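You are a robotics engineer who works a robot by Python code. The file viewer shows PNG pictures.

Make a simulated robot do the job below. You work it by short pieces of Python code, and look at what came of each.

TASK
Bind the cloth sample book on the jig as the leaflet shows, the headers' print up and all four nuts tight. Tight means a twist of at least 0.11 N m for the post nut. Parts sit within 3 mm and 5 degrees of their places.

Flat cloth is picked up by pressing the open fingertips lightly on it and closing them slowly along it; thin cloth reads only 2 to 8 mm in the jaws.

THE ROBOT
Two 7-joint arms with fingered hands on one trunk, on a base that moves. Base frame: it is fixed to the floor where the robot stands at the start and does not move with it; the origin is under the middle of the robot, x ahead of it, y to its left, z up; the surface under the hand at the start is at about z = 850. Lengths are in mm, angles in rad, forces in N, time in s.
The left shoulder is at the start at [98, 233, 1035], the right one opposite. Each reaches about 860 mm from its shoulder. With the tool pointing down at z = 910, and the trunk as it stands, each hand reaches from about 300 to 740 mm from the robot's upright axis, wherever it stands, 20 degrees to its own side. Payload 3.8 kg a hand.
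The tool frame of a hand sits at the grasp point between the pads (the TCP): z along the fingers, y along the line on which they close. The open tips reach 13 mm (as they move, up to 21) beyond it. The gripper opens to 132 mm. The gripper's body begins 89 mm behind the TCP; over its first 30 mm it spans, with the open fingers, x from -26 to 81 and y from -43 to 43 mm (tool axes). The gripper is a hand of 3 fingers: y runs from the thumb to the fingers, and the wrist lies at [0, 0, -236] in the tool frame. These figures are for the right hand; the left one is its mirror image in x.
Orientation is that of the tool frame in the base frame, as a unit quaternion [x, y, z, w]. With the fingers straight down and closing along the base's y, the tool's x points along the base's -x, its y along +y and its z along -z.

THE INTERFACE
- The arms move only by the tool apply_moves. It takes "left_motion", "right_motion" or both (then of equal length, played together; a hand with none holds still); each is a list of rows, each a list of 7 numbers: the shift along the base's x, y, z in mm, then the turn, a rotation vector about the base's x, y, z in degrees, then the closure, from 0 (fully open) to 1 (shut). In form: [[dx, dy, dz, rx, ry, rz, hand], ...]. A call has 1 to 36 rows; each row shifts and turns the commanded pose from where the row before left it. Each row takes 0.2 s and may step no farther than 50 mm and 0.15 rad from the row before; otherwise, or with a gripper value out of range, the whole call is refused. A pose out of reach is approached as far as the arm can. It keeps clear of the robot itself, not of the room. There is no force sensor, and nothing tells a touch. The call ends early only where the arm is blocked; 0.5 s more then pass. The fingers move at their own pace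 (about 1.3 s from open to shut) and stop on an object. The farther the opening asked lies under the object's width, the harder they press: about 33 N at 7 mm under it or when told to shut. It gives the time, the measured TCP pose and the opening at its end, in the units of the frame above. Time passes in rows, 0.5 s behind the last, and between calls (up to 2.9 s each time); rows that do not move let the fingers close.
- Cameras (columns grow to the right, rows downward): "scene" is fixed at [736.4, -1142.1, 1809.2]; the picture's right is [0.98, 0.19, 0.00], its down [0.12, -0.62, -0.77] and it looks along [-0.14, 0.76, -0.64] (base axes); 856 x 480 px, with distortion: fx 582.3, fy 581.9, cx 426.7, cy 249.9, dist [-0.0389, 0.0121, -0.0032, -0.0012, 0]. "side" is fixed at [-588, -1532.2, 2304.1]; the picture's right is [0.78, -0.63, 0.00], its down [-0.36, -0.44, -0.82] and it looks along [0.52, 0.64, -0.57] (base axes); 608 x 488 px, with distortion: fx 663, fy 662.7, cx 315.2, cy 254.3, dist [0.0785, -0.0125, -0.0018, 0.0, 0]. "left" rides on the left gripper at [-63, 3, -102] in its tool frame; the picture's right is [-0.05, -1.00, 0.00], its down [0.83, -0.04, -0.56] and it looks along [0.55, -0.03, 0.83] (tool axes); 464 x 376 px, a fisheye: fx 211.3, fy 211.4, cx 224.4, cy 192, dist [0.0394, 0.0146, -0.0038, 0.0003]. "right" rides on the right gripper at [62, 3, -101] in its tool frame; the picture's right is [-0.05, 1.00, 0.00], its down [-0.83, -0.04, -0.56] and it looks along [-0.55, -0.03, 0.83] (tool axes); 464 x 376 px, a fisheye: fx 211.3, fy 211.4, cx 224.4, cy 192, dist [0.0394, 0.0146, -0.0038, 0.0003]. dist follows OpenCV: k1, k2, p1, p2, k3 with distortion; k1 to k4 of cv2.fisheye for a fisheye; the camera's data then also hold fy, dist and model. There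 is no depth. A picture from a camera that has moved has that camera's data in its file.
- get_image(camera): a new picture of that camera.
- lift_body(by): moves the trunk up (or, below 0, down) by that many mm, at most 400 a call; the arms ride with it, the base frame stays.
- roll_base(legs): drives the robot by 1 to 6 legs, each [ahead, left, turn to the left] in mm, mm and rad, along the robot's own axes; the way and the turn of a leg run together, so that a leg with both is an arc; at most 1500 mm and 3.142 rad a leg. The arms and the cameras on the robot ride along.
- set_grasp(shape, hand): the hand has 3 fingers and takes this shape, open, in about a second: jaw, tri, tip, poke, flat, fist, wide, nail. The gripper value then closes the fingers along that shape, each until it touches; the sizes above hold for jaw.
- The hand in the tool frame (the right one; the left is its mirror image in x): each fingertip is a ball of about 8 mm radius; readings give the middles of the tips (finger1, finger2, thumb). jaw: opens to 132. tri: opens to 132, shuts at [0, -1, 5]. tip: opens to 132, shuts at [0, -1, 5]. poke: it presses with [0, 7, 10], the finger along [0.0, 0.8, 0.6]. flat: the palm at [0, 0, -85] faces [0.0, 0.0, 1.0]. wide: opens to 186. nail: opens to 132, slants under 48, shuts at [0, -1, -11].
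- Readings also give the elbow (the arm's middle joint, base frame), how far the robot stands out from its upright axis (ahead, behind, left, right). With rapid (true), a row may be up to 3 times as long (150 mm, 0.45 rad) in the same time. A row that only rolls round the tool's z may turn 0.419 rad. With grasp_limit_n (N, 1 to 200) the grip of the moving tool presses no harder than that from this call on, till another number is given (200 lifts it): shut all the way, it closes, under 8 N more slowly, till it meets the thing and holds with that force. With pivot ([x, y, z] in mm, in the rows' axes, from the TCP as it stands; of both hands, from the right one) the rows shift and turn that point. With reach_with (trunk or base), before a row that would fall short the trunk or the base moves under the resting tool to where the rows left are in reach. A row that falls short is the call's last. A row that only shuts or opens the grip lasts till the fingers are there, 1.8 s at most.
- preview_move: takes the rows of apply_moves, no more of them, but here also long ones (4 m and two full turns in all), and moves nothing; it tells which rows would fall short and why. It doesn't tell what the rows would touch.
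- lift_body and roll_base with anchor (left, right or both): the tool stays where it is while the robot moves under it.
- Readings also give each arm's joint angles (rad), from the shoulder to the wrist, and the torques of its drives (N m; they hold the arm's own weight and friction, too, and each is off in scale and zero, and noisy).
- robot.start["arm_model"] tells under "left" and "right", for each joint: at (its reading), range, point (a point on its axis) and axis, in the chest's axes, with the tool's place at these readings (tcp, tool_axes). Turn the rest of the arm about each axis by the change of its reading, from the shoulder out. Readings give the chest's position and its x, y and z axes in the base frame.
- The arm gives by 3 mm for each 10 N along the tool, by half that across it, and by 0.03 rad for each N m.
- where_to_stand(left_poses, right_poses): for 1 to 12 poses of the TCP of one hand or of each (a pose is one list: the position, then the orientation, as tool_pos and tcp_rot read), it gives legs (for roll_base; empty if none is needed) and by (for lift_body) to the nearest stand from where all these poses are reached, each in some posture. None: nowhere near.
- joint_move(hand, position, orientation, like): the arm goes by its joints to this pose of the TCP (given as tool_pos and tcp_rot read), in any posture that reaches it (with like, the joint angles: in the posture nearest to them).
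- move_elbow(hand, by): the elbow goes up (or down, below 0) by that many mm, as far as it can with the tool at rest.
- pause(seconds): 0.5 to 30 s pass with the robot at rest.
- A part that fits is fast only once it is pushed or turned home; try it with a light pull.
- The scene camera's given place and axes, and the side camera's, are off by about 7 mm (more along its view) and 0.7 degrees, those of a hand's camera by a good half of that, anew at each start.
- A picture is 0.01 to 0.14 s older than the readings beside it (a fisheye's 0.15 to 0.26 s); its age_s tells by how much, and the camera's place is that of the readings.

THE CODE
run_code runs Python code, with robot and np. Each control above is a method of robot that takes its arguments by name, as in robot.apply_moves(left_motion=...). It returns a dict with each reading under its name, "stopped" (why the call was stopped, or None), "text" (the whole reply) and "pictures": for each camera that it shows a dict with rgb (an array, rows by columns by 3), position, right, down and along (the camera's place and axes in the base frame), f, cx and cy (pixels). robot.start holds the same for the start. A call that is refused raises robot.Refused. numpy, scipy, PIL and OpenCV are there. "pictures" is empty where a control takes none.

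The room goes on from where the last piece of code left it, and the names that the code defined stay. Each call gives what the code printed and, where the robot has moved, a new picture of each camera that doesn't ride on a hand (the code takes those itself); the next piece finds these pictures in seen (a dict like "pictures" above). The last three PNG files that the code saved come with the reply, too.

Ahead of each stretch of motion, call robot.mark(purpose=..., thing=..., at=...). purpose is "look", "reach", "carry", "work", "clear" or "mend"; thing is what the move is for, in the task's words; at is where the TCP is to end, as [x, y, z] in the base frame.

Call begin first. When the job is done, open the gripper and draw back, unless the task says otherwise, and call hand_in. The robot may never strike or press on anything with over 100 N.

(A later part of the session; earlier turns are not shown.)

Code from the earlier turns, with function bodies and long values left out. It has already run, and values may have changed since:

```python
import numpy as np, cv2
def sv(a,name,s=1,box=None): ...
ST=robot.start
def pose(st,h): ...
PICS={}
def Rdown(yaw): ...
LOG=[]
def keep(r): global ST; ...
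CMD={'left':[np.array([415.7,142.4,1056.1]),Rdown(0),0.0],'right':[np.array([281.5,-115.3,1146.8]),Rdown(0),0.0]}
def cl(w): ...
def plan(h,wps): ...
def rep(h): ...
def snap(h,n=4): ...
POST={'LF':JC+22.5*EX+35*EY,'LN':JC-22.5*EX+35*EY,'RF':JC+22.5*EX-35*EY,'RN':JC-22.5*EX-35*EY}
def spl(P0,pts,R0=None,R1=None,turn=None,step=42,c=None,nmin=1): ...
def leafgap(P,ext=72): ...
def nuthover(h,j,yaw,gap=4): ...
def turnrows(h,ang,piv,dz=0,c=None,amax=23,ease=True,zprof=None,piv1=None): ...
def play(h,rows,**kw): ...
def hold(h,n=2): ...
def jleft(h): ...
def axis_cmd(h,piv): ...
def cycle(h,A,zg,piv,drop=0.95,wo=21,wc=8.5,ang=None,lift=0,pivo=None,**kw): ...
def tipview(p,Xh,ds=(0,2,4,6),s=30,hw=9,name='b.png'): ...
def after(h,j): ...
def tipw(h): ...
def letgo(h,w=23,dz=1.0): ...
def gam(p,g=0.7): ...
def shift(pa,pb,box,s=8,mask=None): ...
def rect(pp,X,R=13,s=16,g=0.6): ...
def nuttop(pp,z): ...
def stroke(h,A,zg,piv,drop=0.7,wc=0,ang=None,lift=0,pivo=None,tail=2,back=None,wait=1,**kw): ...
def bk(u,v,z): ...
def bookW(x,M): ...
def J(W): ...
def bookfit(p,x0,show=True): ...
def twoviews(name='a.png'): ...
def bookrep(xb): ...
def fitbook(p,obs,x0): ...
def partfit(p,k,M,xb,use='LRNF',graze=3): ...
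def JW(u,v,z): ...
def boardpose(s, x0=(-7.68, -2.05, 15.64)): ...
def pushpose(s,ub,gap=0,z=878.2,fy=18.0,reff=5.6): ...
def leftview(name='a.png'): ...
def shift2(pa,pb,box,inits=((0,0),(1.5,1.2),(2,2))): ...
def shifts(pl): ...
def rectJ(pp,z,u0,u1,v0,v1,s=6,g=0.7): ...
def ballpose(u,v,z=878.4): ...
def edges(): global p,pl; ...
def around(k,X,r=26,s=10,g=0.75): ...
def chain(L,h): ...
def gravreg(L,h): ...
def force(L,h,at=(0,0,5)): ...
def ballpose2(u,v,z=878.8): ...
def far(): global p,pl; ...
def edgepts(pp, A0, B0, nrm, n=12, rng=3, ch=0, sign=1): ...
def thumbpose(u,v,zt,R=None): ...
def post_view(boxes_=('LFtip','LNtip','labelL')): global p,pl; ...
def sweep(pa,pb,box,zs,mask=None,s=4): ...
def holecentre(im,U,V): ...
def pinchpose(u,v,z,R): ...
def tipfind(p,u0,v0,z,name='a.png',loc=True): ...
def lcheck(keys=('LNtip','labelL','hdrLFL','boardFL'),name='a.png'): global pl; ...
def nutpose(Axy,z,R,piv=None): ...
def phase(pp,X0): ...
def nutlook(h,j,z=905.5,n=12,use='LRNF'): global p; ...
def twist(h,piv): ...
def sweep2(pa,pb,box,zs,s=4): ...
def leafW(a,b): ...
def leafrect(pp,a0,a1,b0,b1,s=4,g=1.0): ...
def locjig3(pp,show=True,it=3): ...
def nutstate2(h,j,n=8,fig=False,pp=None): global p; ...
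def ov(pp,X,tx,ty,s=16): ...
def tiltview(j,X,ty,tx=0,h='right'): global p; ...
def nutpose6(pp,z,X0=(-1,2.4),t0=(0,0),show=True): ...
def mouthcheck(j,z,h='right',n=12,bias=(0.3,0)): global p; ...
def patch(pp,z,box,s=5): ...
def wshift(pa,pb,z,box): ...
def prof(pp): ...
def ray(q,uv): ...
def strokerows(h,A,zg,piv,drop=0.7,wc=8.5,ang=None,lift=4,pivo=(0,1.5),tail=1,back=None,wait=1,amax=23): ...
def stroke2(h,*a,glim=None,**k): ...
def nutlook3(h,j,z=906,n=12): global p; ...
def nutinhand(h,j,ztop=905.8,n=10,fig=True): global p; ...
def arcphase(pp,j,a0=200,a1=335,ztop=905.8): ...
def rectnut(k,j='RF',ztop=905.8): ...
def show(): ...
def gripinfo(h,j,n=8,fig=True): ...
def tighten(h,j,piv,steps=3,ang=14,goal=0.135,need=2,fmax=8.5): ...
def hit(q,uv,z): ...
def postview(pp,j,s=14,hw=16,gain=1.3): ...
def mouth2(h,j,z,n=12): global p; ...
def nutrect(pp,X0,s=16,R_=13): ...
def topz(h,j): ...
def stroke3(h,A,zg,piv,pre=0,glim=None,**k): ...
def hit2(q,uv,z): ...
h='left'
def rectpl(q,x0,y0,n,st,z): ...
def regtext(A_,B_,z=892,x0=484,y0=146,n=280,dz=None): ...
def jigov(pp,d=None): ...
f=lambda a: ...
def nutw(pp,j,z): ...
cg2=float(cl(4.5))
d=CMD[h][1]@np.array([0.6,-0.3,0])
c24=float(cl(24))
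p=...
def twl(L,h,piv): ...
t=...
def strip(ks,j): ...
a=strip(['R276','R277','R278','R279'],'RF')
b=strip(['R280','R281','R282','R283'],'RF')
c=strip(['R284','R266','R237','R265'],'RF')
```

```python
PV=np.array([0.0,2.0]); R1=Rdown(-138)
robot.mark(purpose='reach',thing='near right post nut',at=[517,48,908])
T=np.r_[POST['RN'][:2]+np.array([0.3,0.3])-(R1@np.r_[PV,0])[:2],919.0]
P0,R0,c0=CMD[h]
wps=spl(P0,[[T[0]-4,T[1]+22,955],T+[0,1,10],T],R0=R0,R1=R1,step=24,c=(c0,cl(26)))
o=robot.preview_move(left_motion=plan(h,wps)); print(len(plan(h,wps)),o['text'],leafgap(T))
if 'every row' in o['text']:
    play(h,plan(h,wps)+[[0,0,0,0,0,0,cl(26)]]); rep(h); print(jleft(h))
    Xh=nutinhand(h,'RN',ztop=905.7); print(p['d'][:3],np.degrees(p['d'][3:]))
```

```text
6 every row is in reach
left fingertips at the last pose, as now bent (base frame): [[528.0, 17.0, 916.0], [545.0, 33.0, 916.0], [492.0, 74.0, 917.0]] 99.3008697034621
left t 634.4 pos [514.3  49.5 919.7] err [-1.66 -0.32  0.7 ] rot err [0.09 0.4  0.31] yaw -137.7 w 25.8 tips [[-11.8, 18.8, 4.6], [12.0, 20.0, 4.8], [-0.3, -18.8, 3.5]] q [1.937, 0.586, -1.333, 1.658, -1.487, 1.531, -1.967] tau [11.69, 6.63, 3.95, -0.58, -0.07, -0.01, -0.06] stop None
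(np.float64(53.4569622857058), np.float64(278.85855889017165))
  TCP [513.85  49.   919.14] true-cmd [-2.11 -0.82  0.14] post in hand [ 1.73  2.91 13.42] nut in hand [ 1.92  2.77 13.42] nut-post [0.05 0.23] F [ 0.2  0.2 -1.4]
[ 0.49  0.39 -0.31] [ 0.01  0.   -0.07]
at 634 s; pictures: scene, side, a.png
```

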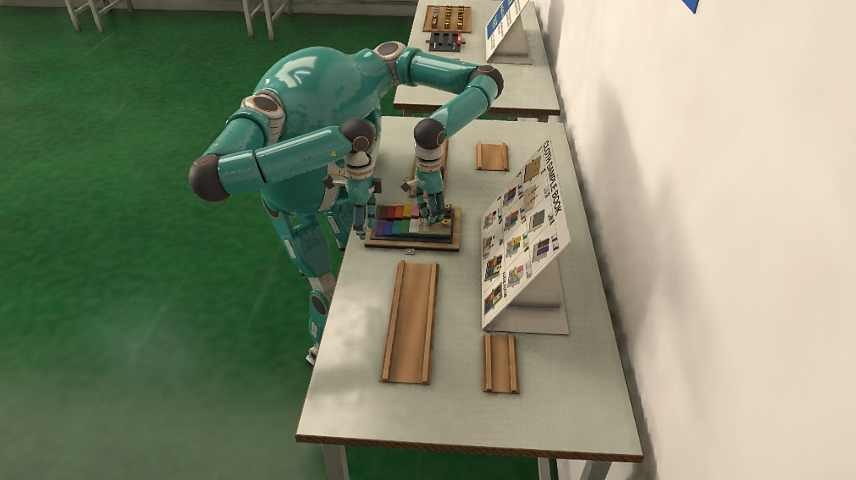

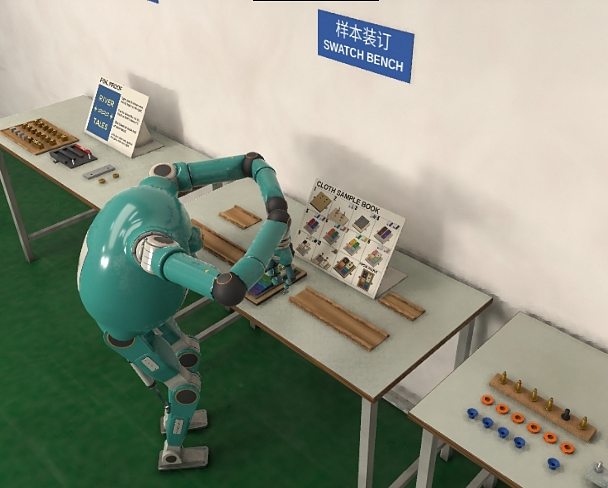

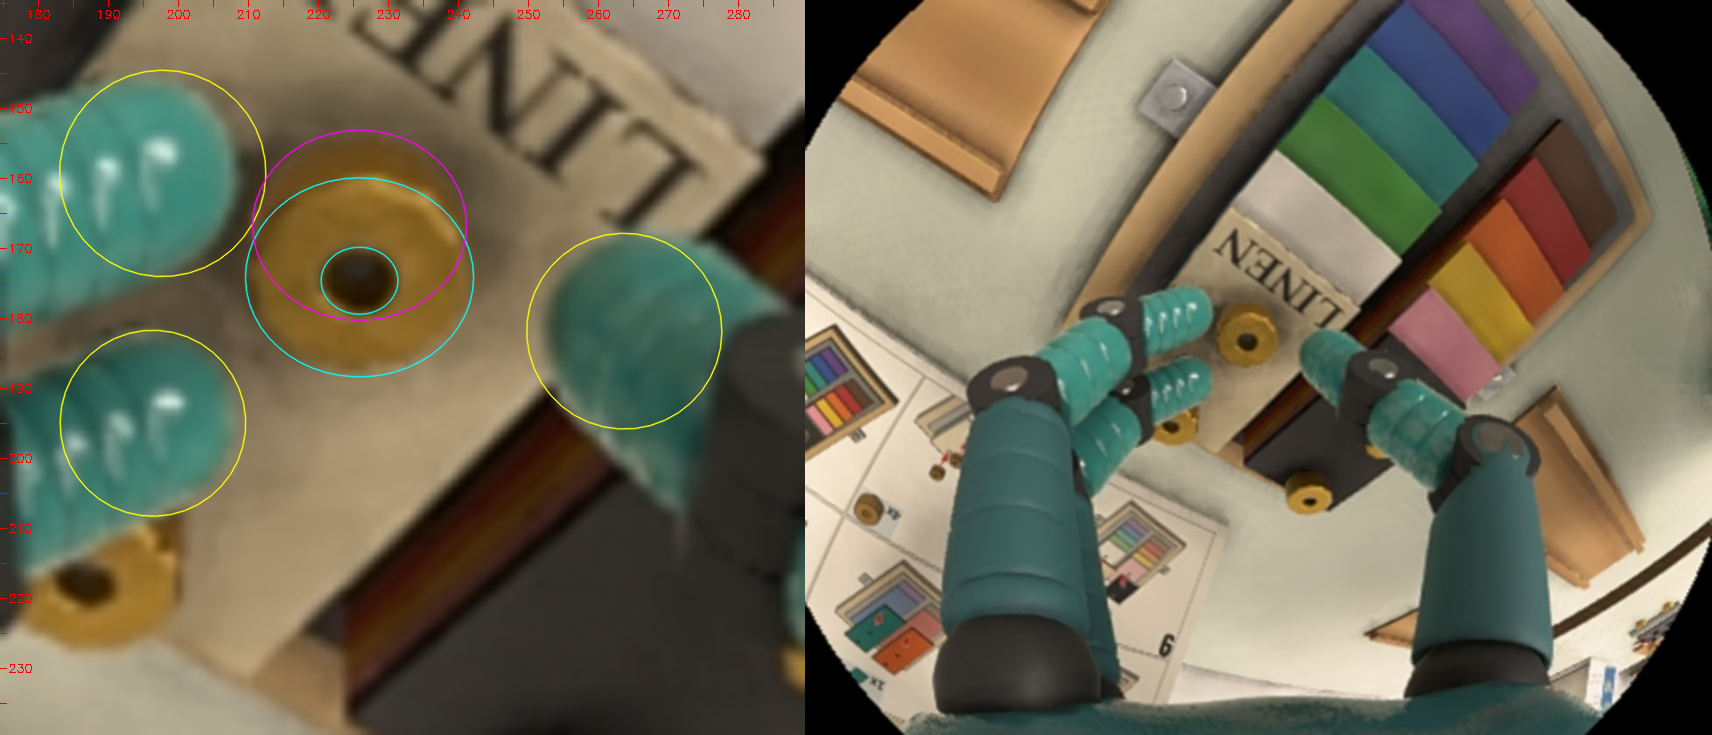

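```python
d=CMD[h][1]@np.array([1.8,0.6,11.4]); c0=float(CMD[h][2])
rows=[[float(x) for x in np.r_[d*f,0,0,0,c0]] for f in(0.35,0.45,0.2)]+[[0,0,0,0,0,0,c0]]
r=play(h,rows); Xh=nutinhand(h,'RN',ztop=905.7); print(p['d'][:3],np.degrees(p['d'][3:]))
if abs(Xh[0])<1.0 and abs(Xh[1]-2.2)<1.2 and 1.0<Xh[2]<3.0:
    robot.mark(purpose='work',thing='near right post nut: twist it tight',at=[517,48,908])
    r=play(h,[[0,0,0,0,0,0,cl(8.5)]]*2+[[0,0,0,0,0,0,cg2]]*2,grasp_limit_n=21)
    Xh,Ft,tw=gripinfo(h,'RN')
    sv(np.hstack([rectnut(k,'RN') for k in list(PICS)[-3:]]),'b.png',1.2)
```

```text
TCP [515.72  49.65 910.63] true-cmd [-1.98 -0.93  3.03] post in hand [-0.12  2.08  4.93] nut in hand [-0.05  1.58  4.93] nut-post [-0.28  0.41] F [-0.1 -0.  -1.3]
[-0.38  0.61  1.92] [ 0.   -0.   -0.11]
at 635 s; pictures: scene, side, a.png
```

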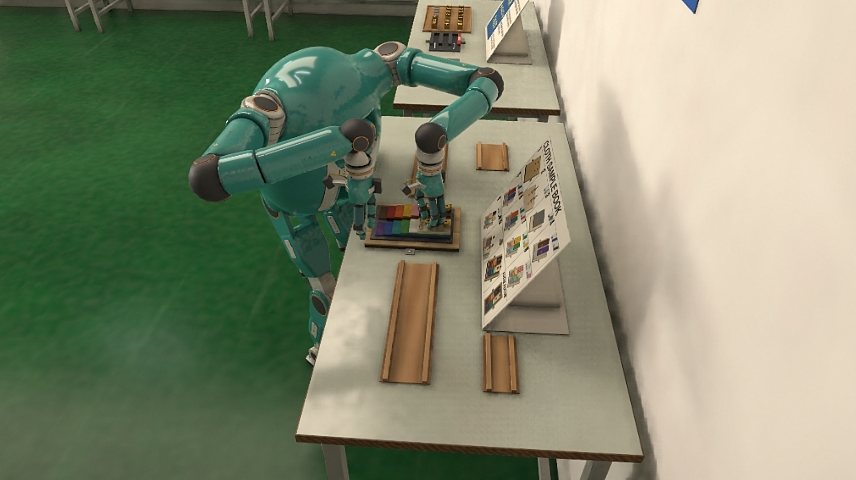

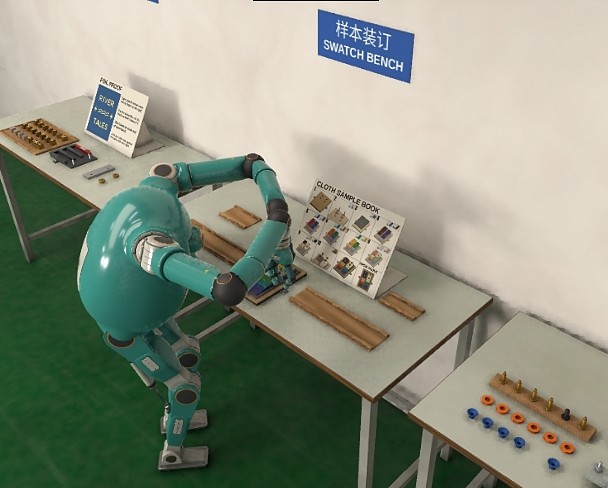

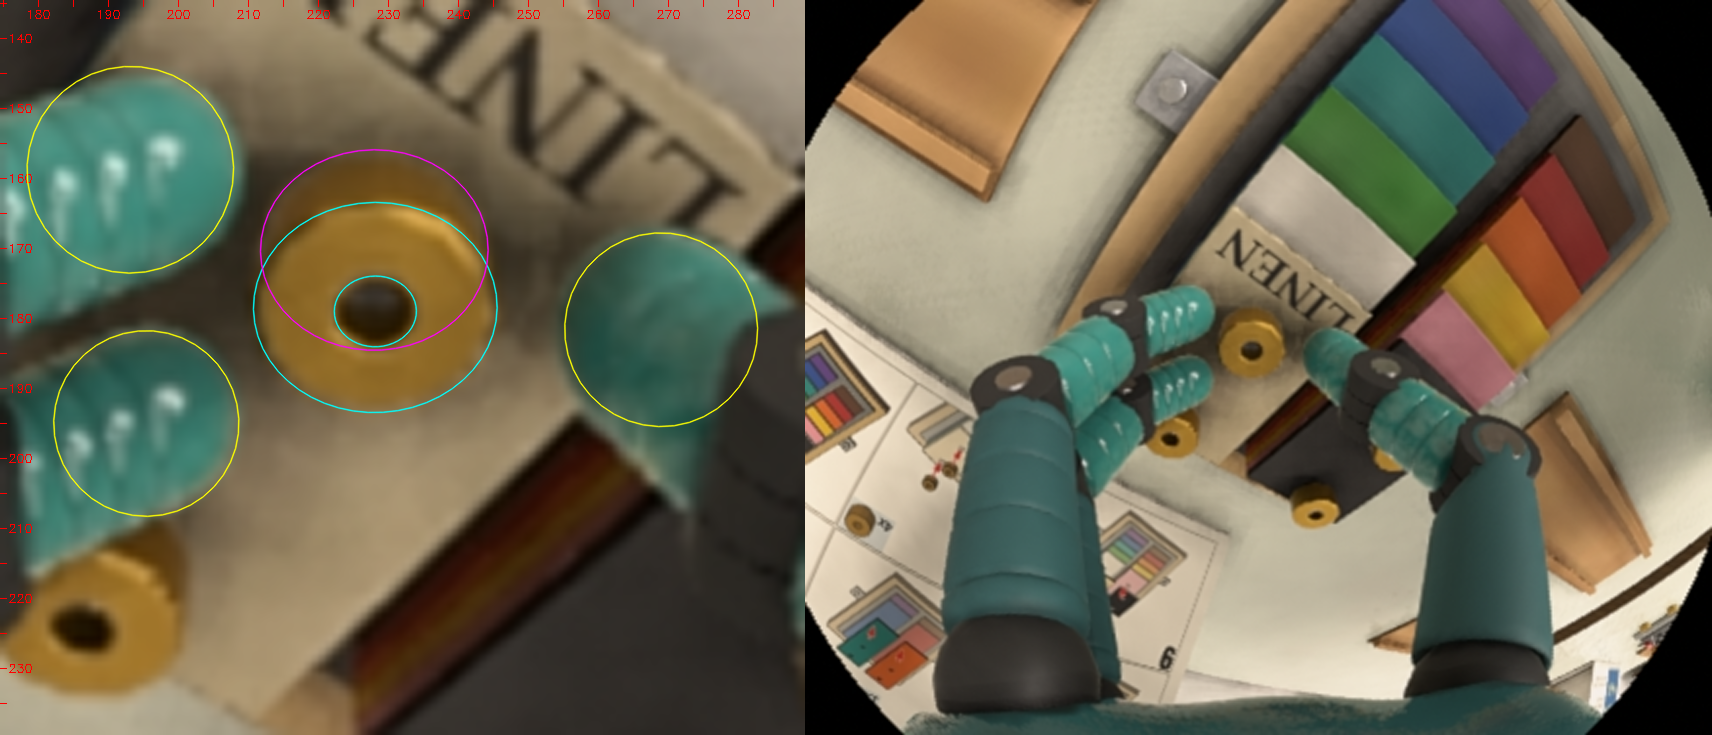

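```python
rep(h)
d=CMD[h][1]@np.array([-0.1,-0.5,1.9]); c0=float(CMD[h][2])
robot.mark(purpose='work',thing='near right post nut: twist it tight',at=[517,48,908])
r=play(h,[[float(x) for x in np.r_[d,0,0,0,c0]]]+[[0,0,0,0,0,0,cl(8.5)]]*2+[[0,0,0,0,0,0,cg2]]*2,grasp_limit_n=21); rep(h)
Xh,Ft,tw=gripinfo(h,'RN'); print(p['d'][:3],np.degrees(p['d'][3:]))
sv(np.hstack([rectnut(k,'RN') for k in list(PICS)[-3:]]),'b.png',1.2)
```

```text
left t 635.3 pos [516.6  48.6 907.6] err [-1.1  -1.98  0.  ] rot err [0.02 0.26 0.2 ] yaw -137.8 w 26.0 tips [[-12.1, 21.3, 4.4], [12.2, 20.6, 5.0], [-0.1, -22.1, 4.4]] q [1.922, 0.585, -1.344, 1.655, -1.504, 1.517, -1.974] tau [11.83, 5.97, 4.13, -0.69, -0.03, -0.08, 0.03] stop None
left t 637.0 pos [516.1  49.4 907. ] err [-1.19 -1.48  1.3 ] rot err [0.02 0.26 0.2 ] yaw -137.8 w 13.5 tips [[-12.2, 13.0, 5.5], [12.2, 9.7, 3.4], [-0.4, -13.7, 3.0]] q [1.918, 0.586, -1.346, 1.66, -1.508, 1.513, -1.97] tau [12.77, 5.31, 4.87, -0.52, 0.0, -0.2, -0.06] stop None
  TCP [516.35  50.73 907.37] true-cmd [-0.94 -0.15  1.67] post in hand [-1.32  2.45  1.57] nut in hand [-1.18  1.96  1.57] nut-post [-0.22  0.45] F [-0.5 -0.5  0.6]
  t 637.0 w 13.5 tips [[-12.2, 13.0, 5.5], [12.2, 9.7, 3.4], [-0.4, -13.7, 3.0]] dist [15.6 15.5 15.7] r [-0.35 -0.19  0.88 -0.1   0.06 -0.14 -0.05]
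  F tool [-0.7  0.  -0.6] twist(cw+) 0.049
[ 0.49  1.42 -0.11] [ 0.01 -0.01 -0.03]
at 637 s; pictures: scene, side, a.png, b.png
```

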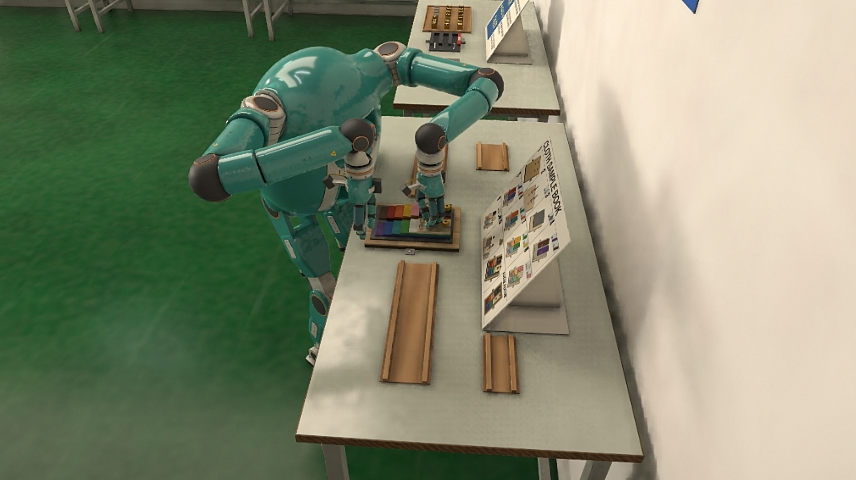

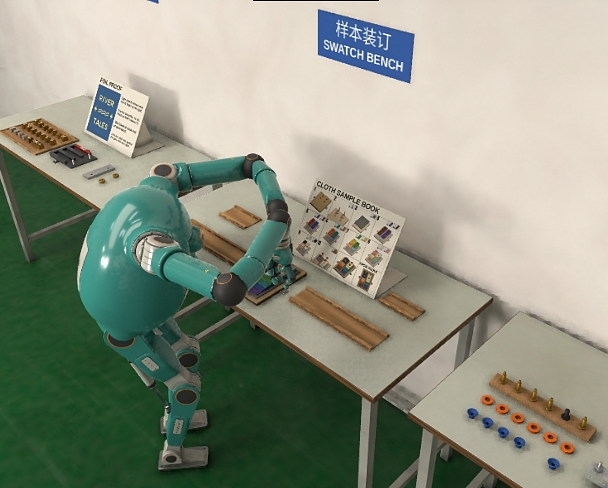

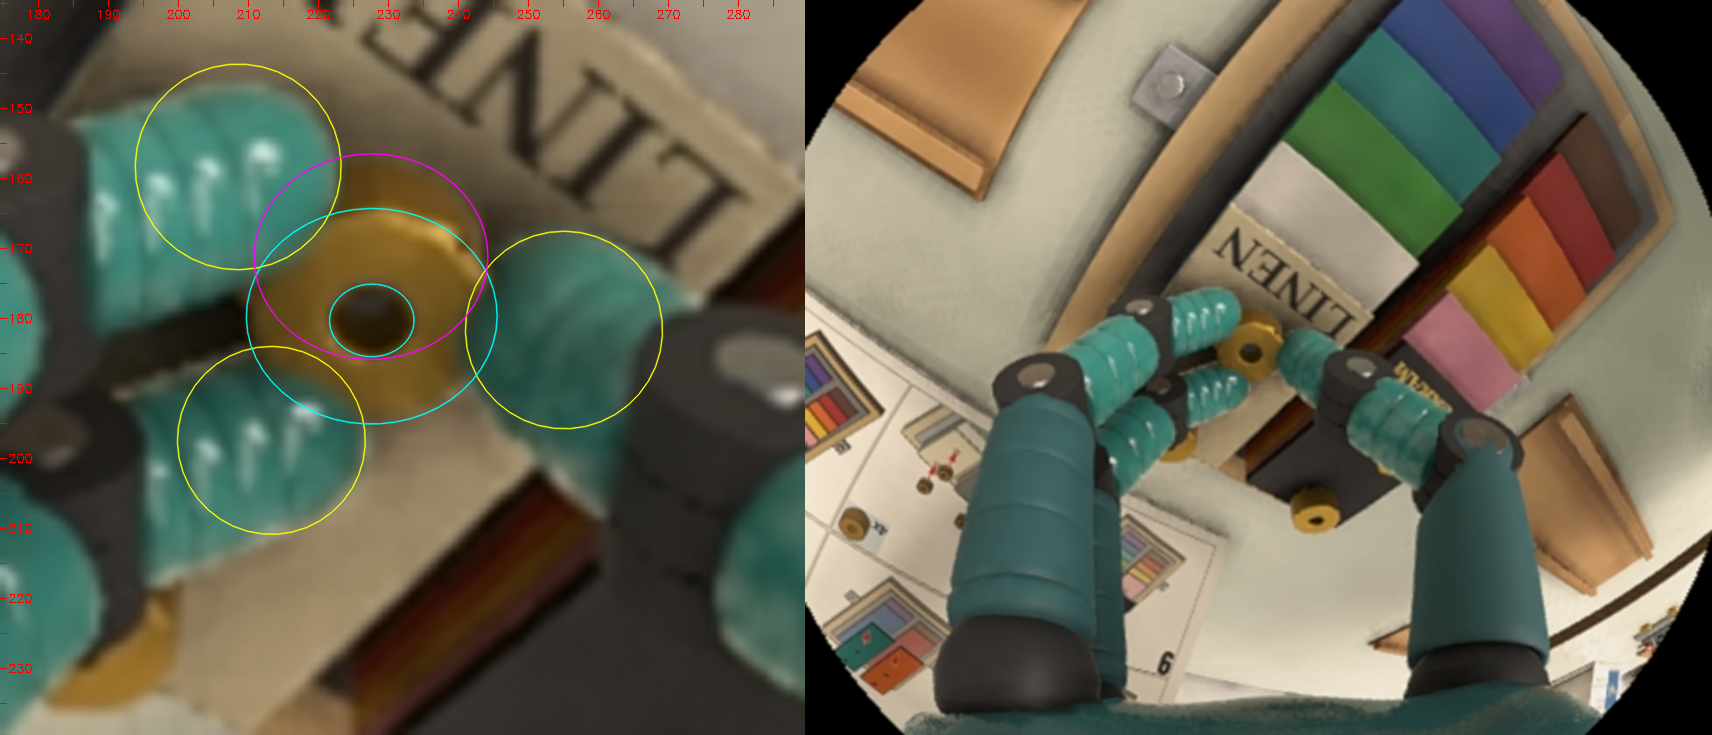

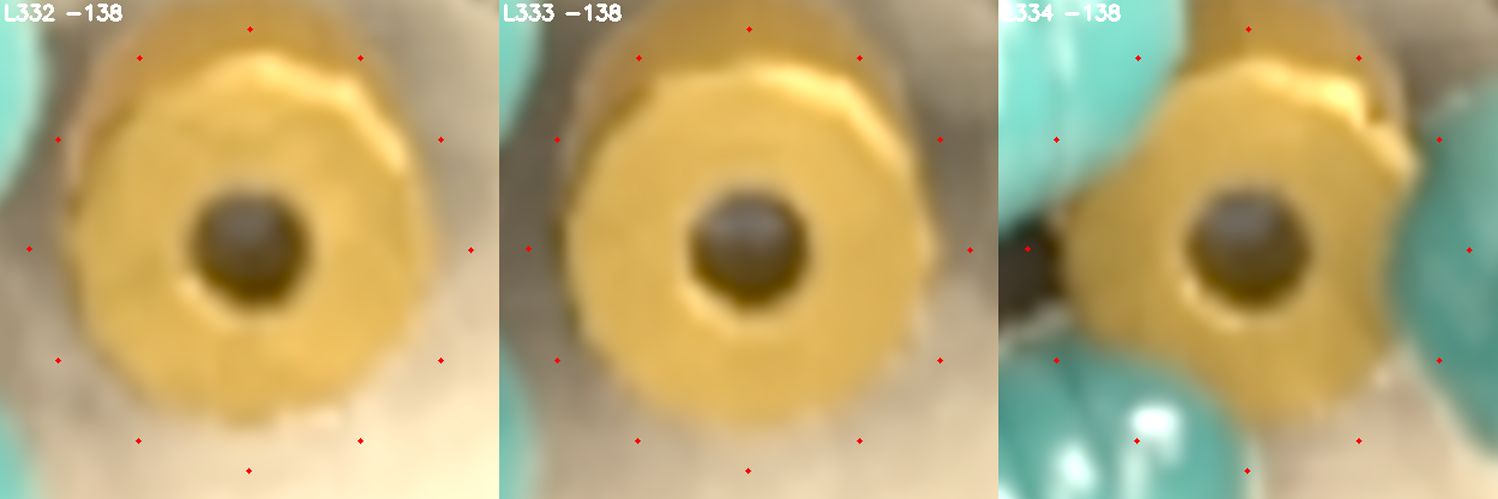

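```python
r=play(h,turnrows(h,-16,np.array([-1.0,2.0]),amax=8.01,ease=False)+hold(h,2))
Xh,Ft,tw=gripinfo(h,'RN'); print(p['d'][:3],np.degrees(p['d'][3:]),jleft(h))
sv(np.hstack([rectnut(k,'RN') for k in list(PICS)[-3:]]),'b.png',1.2)
```

```text
TCP [518.22  51.38 907.1 ] true-cmd [0.31 0.41 1.4 ] post in hand [-2.57  2.46  1.3 ] nut in hand [-2.55  2.26  1.3 ] nut-post [-0.07  0.19] F [-1.5 -0.7  1.3]
  t 638.0 w 12.3 tips [[-11.9, 15.1, 4.6], [12.3, 8.4, 3.5], [0.5, -12.9, 3.3]] dist [15.9 16.1 15.5] r [-0.33 -0.11  1.37  0.35  0.27 -0.29 -0.05]
  F tool [-1.7 -0.  -1.3] twist(cw+) 0.046
[ 0.31  0.69 -0.  ] [-0.   -0.   -0.05] (np.float64(37.242256683503506), np.float64(295.073264492374))
at 638 s; pictures: scene, side, a.png, b.png
```

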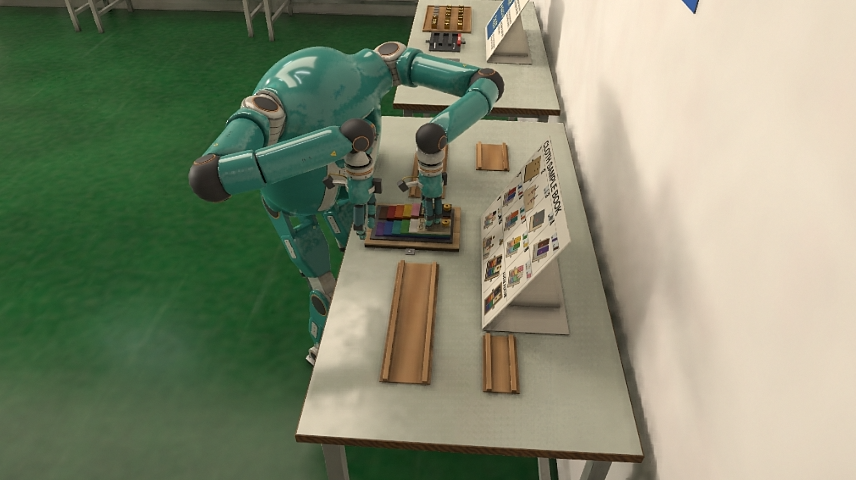

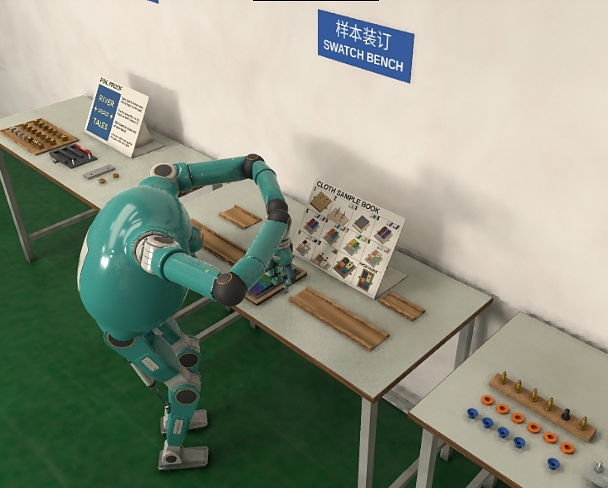

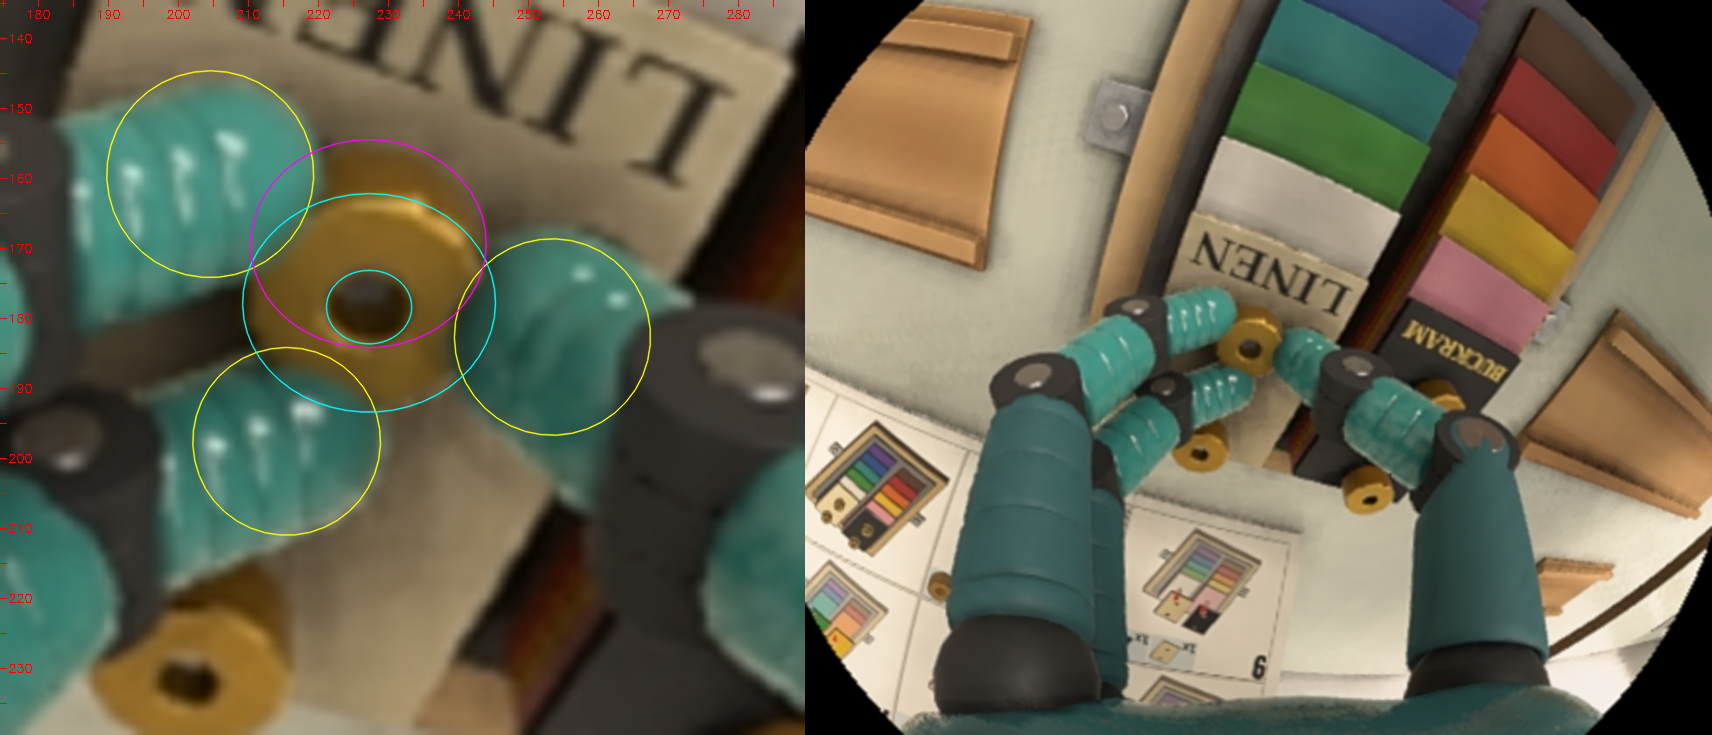

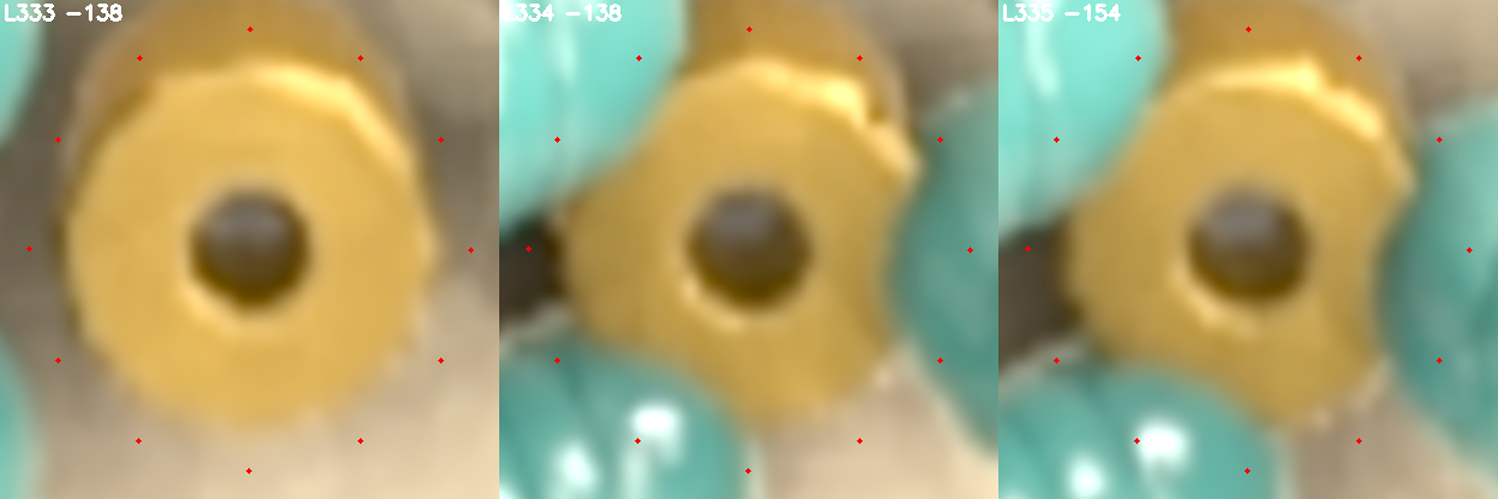

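```python
r=play(h,turnrows(h,-14,np.array([-1.0,2.0]),amax=7.01,ease=False,piv1=np.array([-0.2,2.0]))+hold(h,2))
Xh,Ft,tw=gripinfo(h,'RN'); print(p['d'][:3],np.degrees(p['d'][3:]),jleft(h))
sv(np.hstack([rectnut(k,'RN') for k in list(PICS)[-3:]]),'b.png',1.2)
```

```text
TCP [517.73  51.25 906.78] true-cmd [0.07 0.53 1.08] post in hand [-1.42  2.98  0.97] nut in hand [-2.87  2.71  0.97] nut-post [-1.47 -0.05] F [-3.9 -2.  -0.1]
  t 638.9 w 10.6 tips [[-12.1, 14.1, 5.2], [11.7, 6.3, 3.6], [0.0, -11.6, 3.2]] dist [14.7 15.  14.6] r [ 0.31 -3.31  0.85  1.29  0.61 -0.81 -0.17]
  F tool [-4.2  1.1  0.1] twist(cw+) 0.162
[-0.97  0.43 -0.28] [0.   0.   0.09] (np.float64(23.43397382085066), np.float64(308.8815473550268))
at 639 s; pictures: scene, side, a.png, b.png
```

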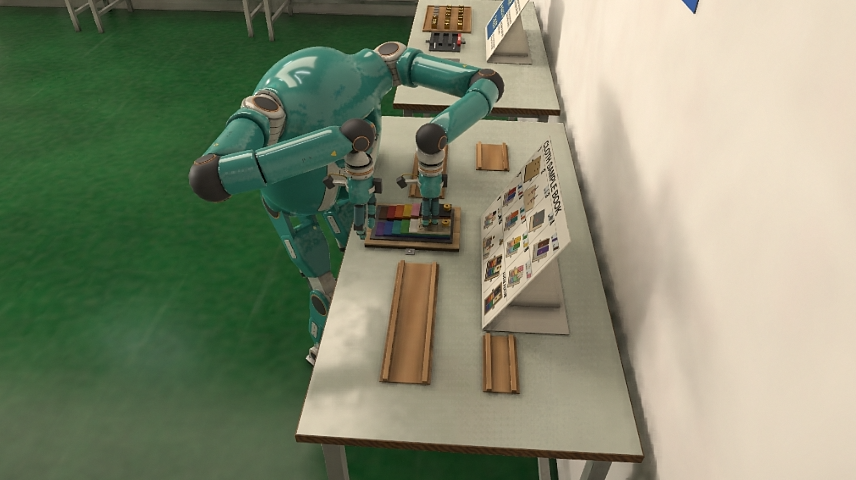

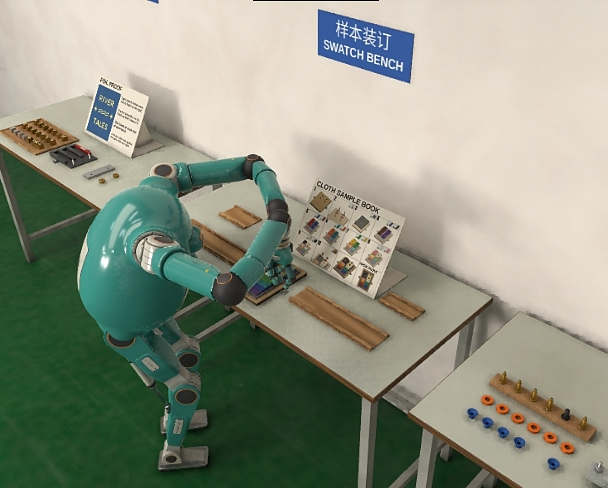

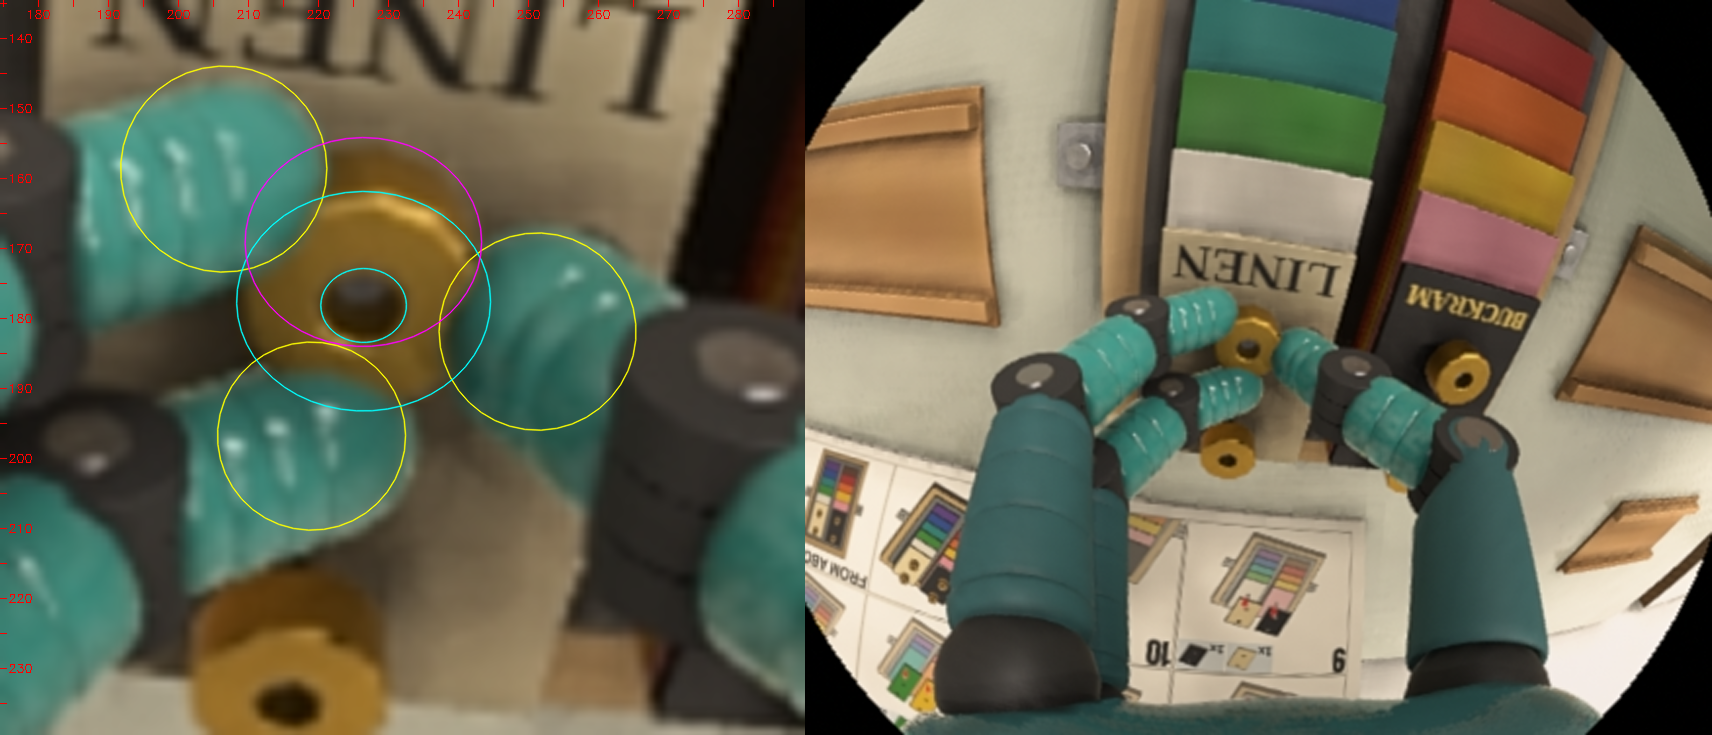

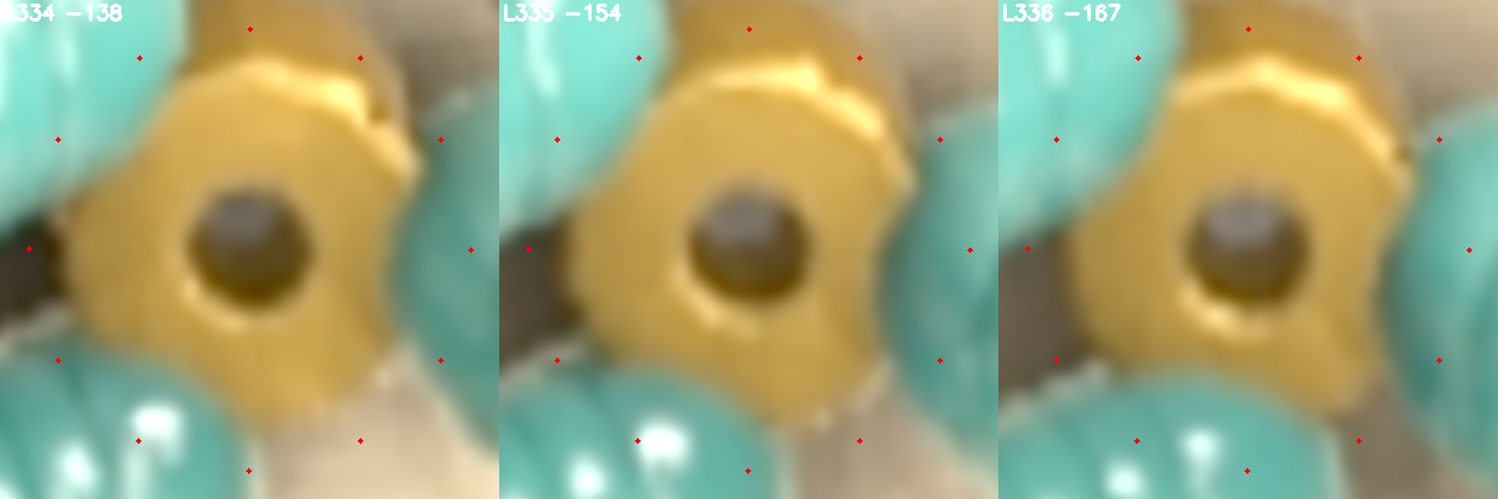

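```python
r=keep(robot.pause(seconds=0.5))
Xh,Ft,tw=gripinfo(h,'RN'); print(p['d'][:3],np.degrees(p['d'][3:]))
sv(np.hstack([rectnut(k,'RN') for k in list(PICS)[-3:]]),'b.png',1.2)
```

```text
TCP [517.54  51.27 906.88] true-cmd [-0.13  0.55  1.18] post in hand [-1.23  3.05  1.07] nut in hand [-2.88  2.68  1.07] nut-post [-1.69  0.01] F [-4.  -2.1 -0.9]
  t 639.4 w 10.6 tips [[-12.1, 14.1, 5.2], [11.7, 6.3, 3.6], [0.0, -11.6, 3.2]] dist [14.7 15.  14.6] r [-0.28 -3.36  0.76  0.46  0.63 -0.84 -0.18]
  F tool [-4.4  1.2  0.9] twist(cw+) 0.172
[-1.17  0.48 -0.19] [ 0.01  0.   -0.02]
at 639 s; pictures: scene, side, a.png, b.png
```

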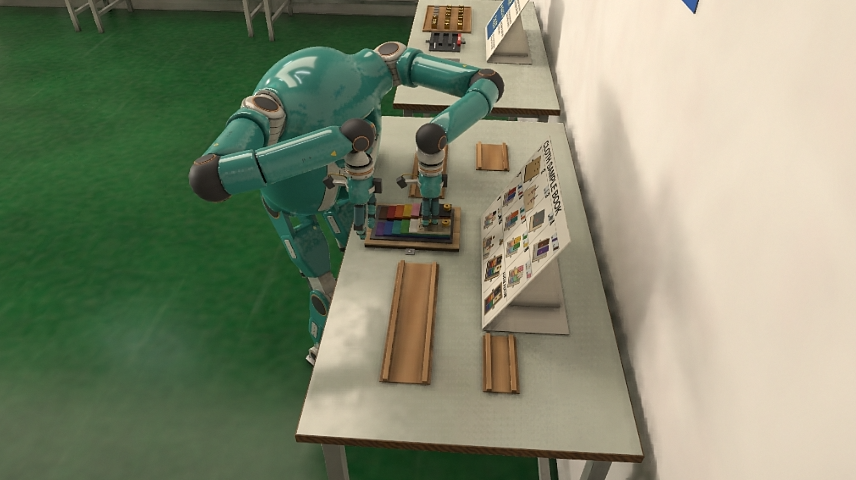

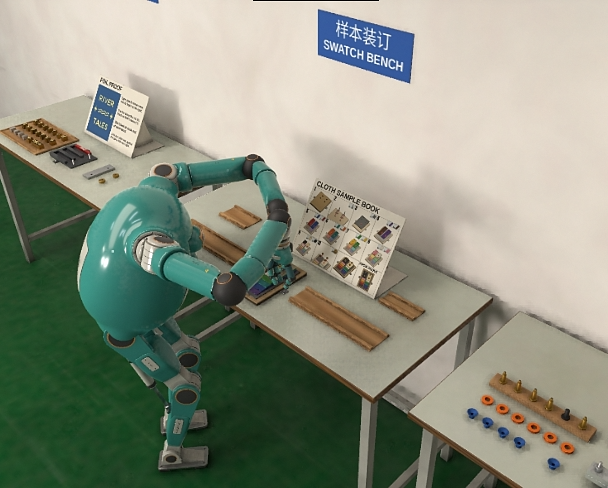

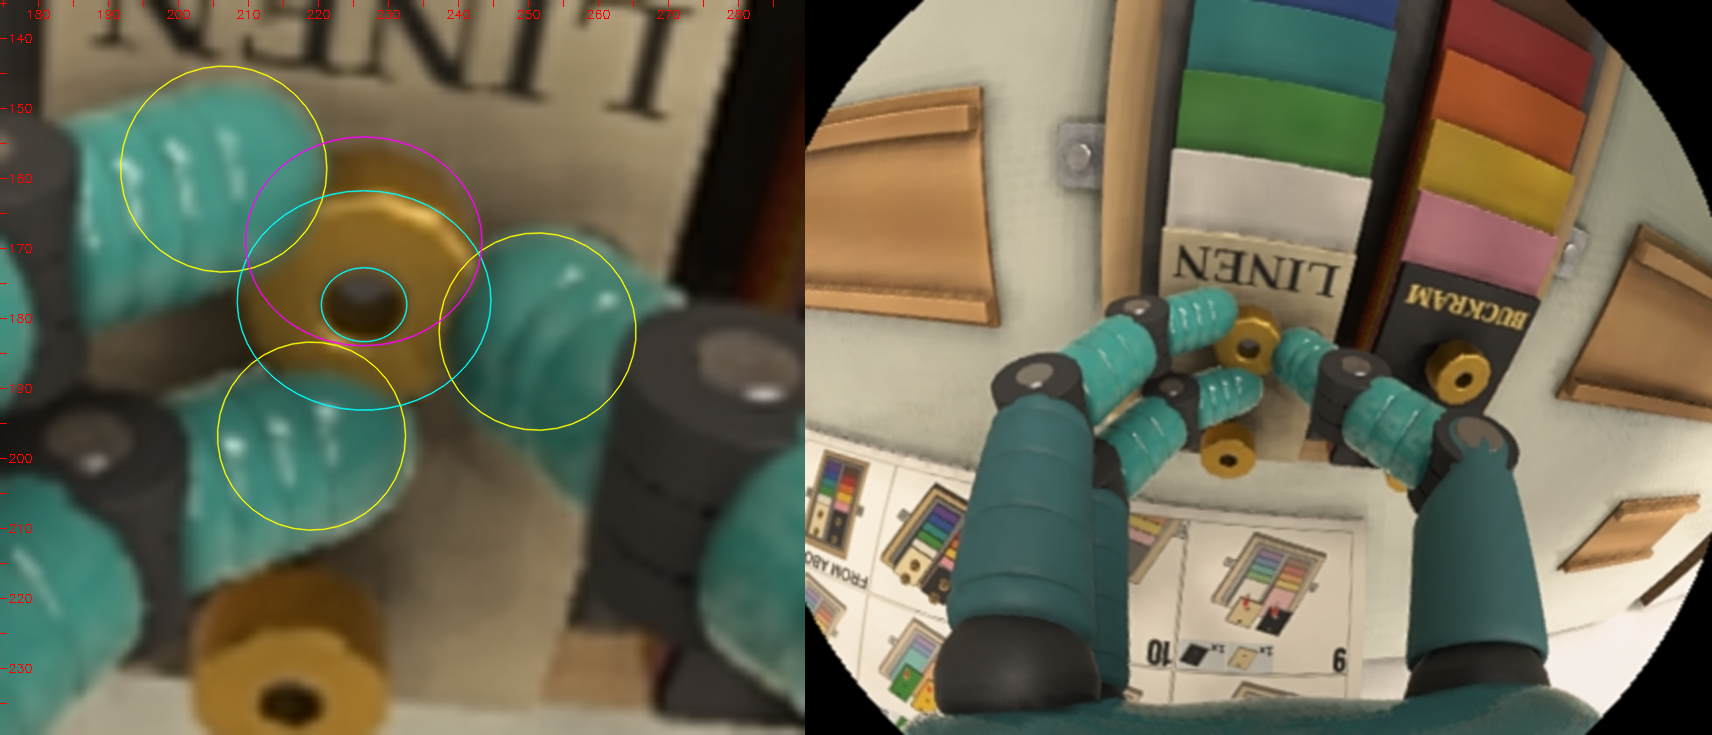

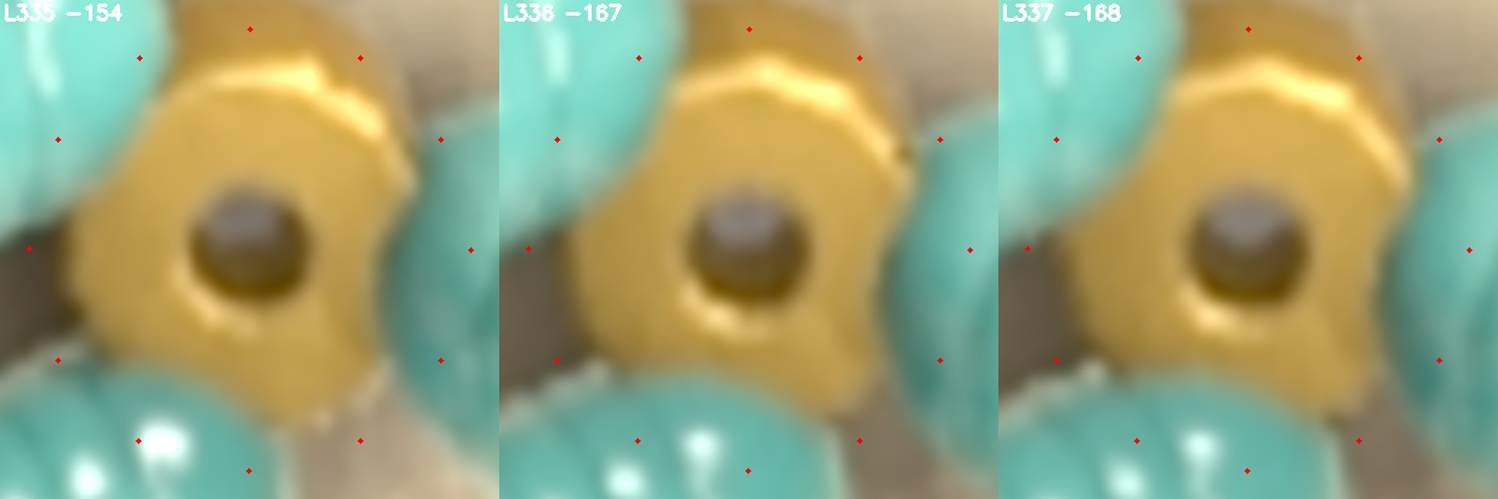

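```python
robot.mark(purpose='clear',thing='near right post nut',at=[470,110,1010])
d=CMD[h][1]@np.array([1.6,-0.1,0]); cg=float(CMD[h][2])
r=play(h,[[float(d[0]),float(d[1]),0.3,0,0,0,cg],[0,0,0.5,0,0,0,c24],[0,0,0.5,0,0,0,c24],[0,0,0,0,0,0,c24]],grasp_limit_n=10)
rep(h); print(tipw(h),force(ST,h))
t=np.array(ST[h+'_fingertips'])
if tipw(h)>18 and min(t[0,1],t[1,1])>15.5:
    rows=[[0,0,6,0,0,0,c24],[0,0,14,0,0,0,c24],[-1,3,24,0,0,0,cl(36)],[-4,10,26,0,0,0,cl(56)],[-6,14,22,0,0,0,cl(76)],[-4,10,10,0,0,0,cl(96)]]+[[0,0,0,0,0,0,cl(110)]]
    r=play(h,rows); rep(h)
    p=snap(h,12); locjig3(p); sv(gam(p,0.8)['rgb'],'a.png',3)
```

```text
left t 641.0 pos [518.5  50.5 907.9] err [-0.71 -0.66  0.9 ] rot err [0.23 0.02 0.06] yaw -167.9 w 25.2 tips [[-12.0, 20.3, 4.8], [12.2, 20.2, 4.9], [-0.4, -20.5, 3.2]] q [1.909, 0.583, -1.332, 1.656, -1.517, 1.529, -2.496] tau [12.11, 5.84, 3.85, -0.58, -0.05, 0.01, -0.03] stop None
24.8 (array([ 0.1,  0.2, -1.7]), array([-1.07,  0.01, -0.37, -0.23,  0.01,  0.06, -0.02]))
left t 643.3 pos [ 503.8   88.  1009.4] err [-0.41 -0.16  0.4 ] rot err [0.23 0.02 0.17] yaw -167.8 w 109.0 tips [[-12.1, 63.1, 5.2], [12.4, 62.9, 4.6], [0.3, -63.2, 3.9]] q [2.047, 0.714, -1.216, 1.787, -1.33, 1.658, -2.433] tau [11.35, 4.84, 3.69, -1.79, 0.0, -0.1, -0.01] stop None
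  locjig3 L338 d [0.6  0.95 0.21] [ 0.02 -0.   -0.11] n LRFN [np.int64(46), np.int64(46), np.int64(58), np.int64(0)] res px 0.11 TCP [ 504.39   88.89 1010.63]
at 643 s; pictures: scene, side, a.png
```

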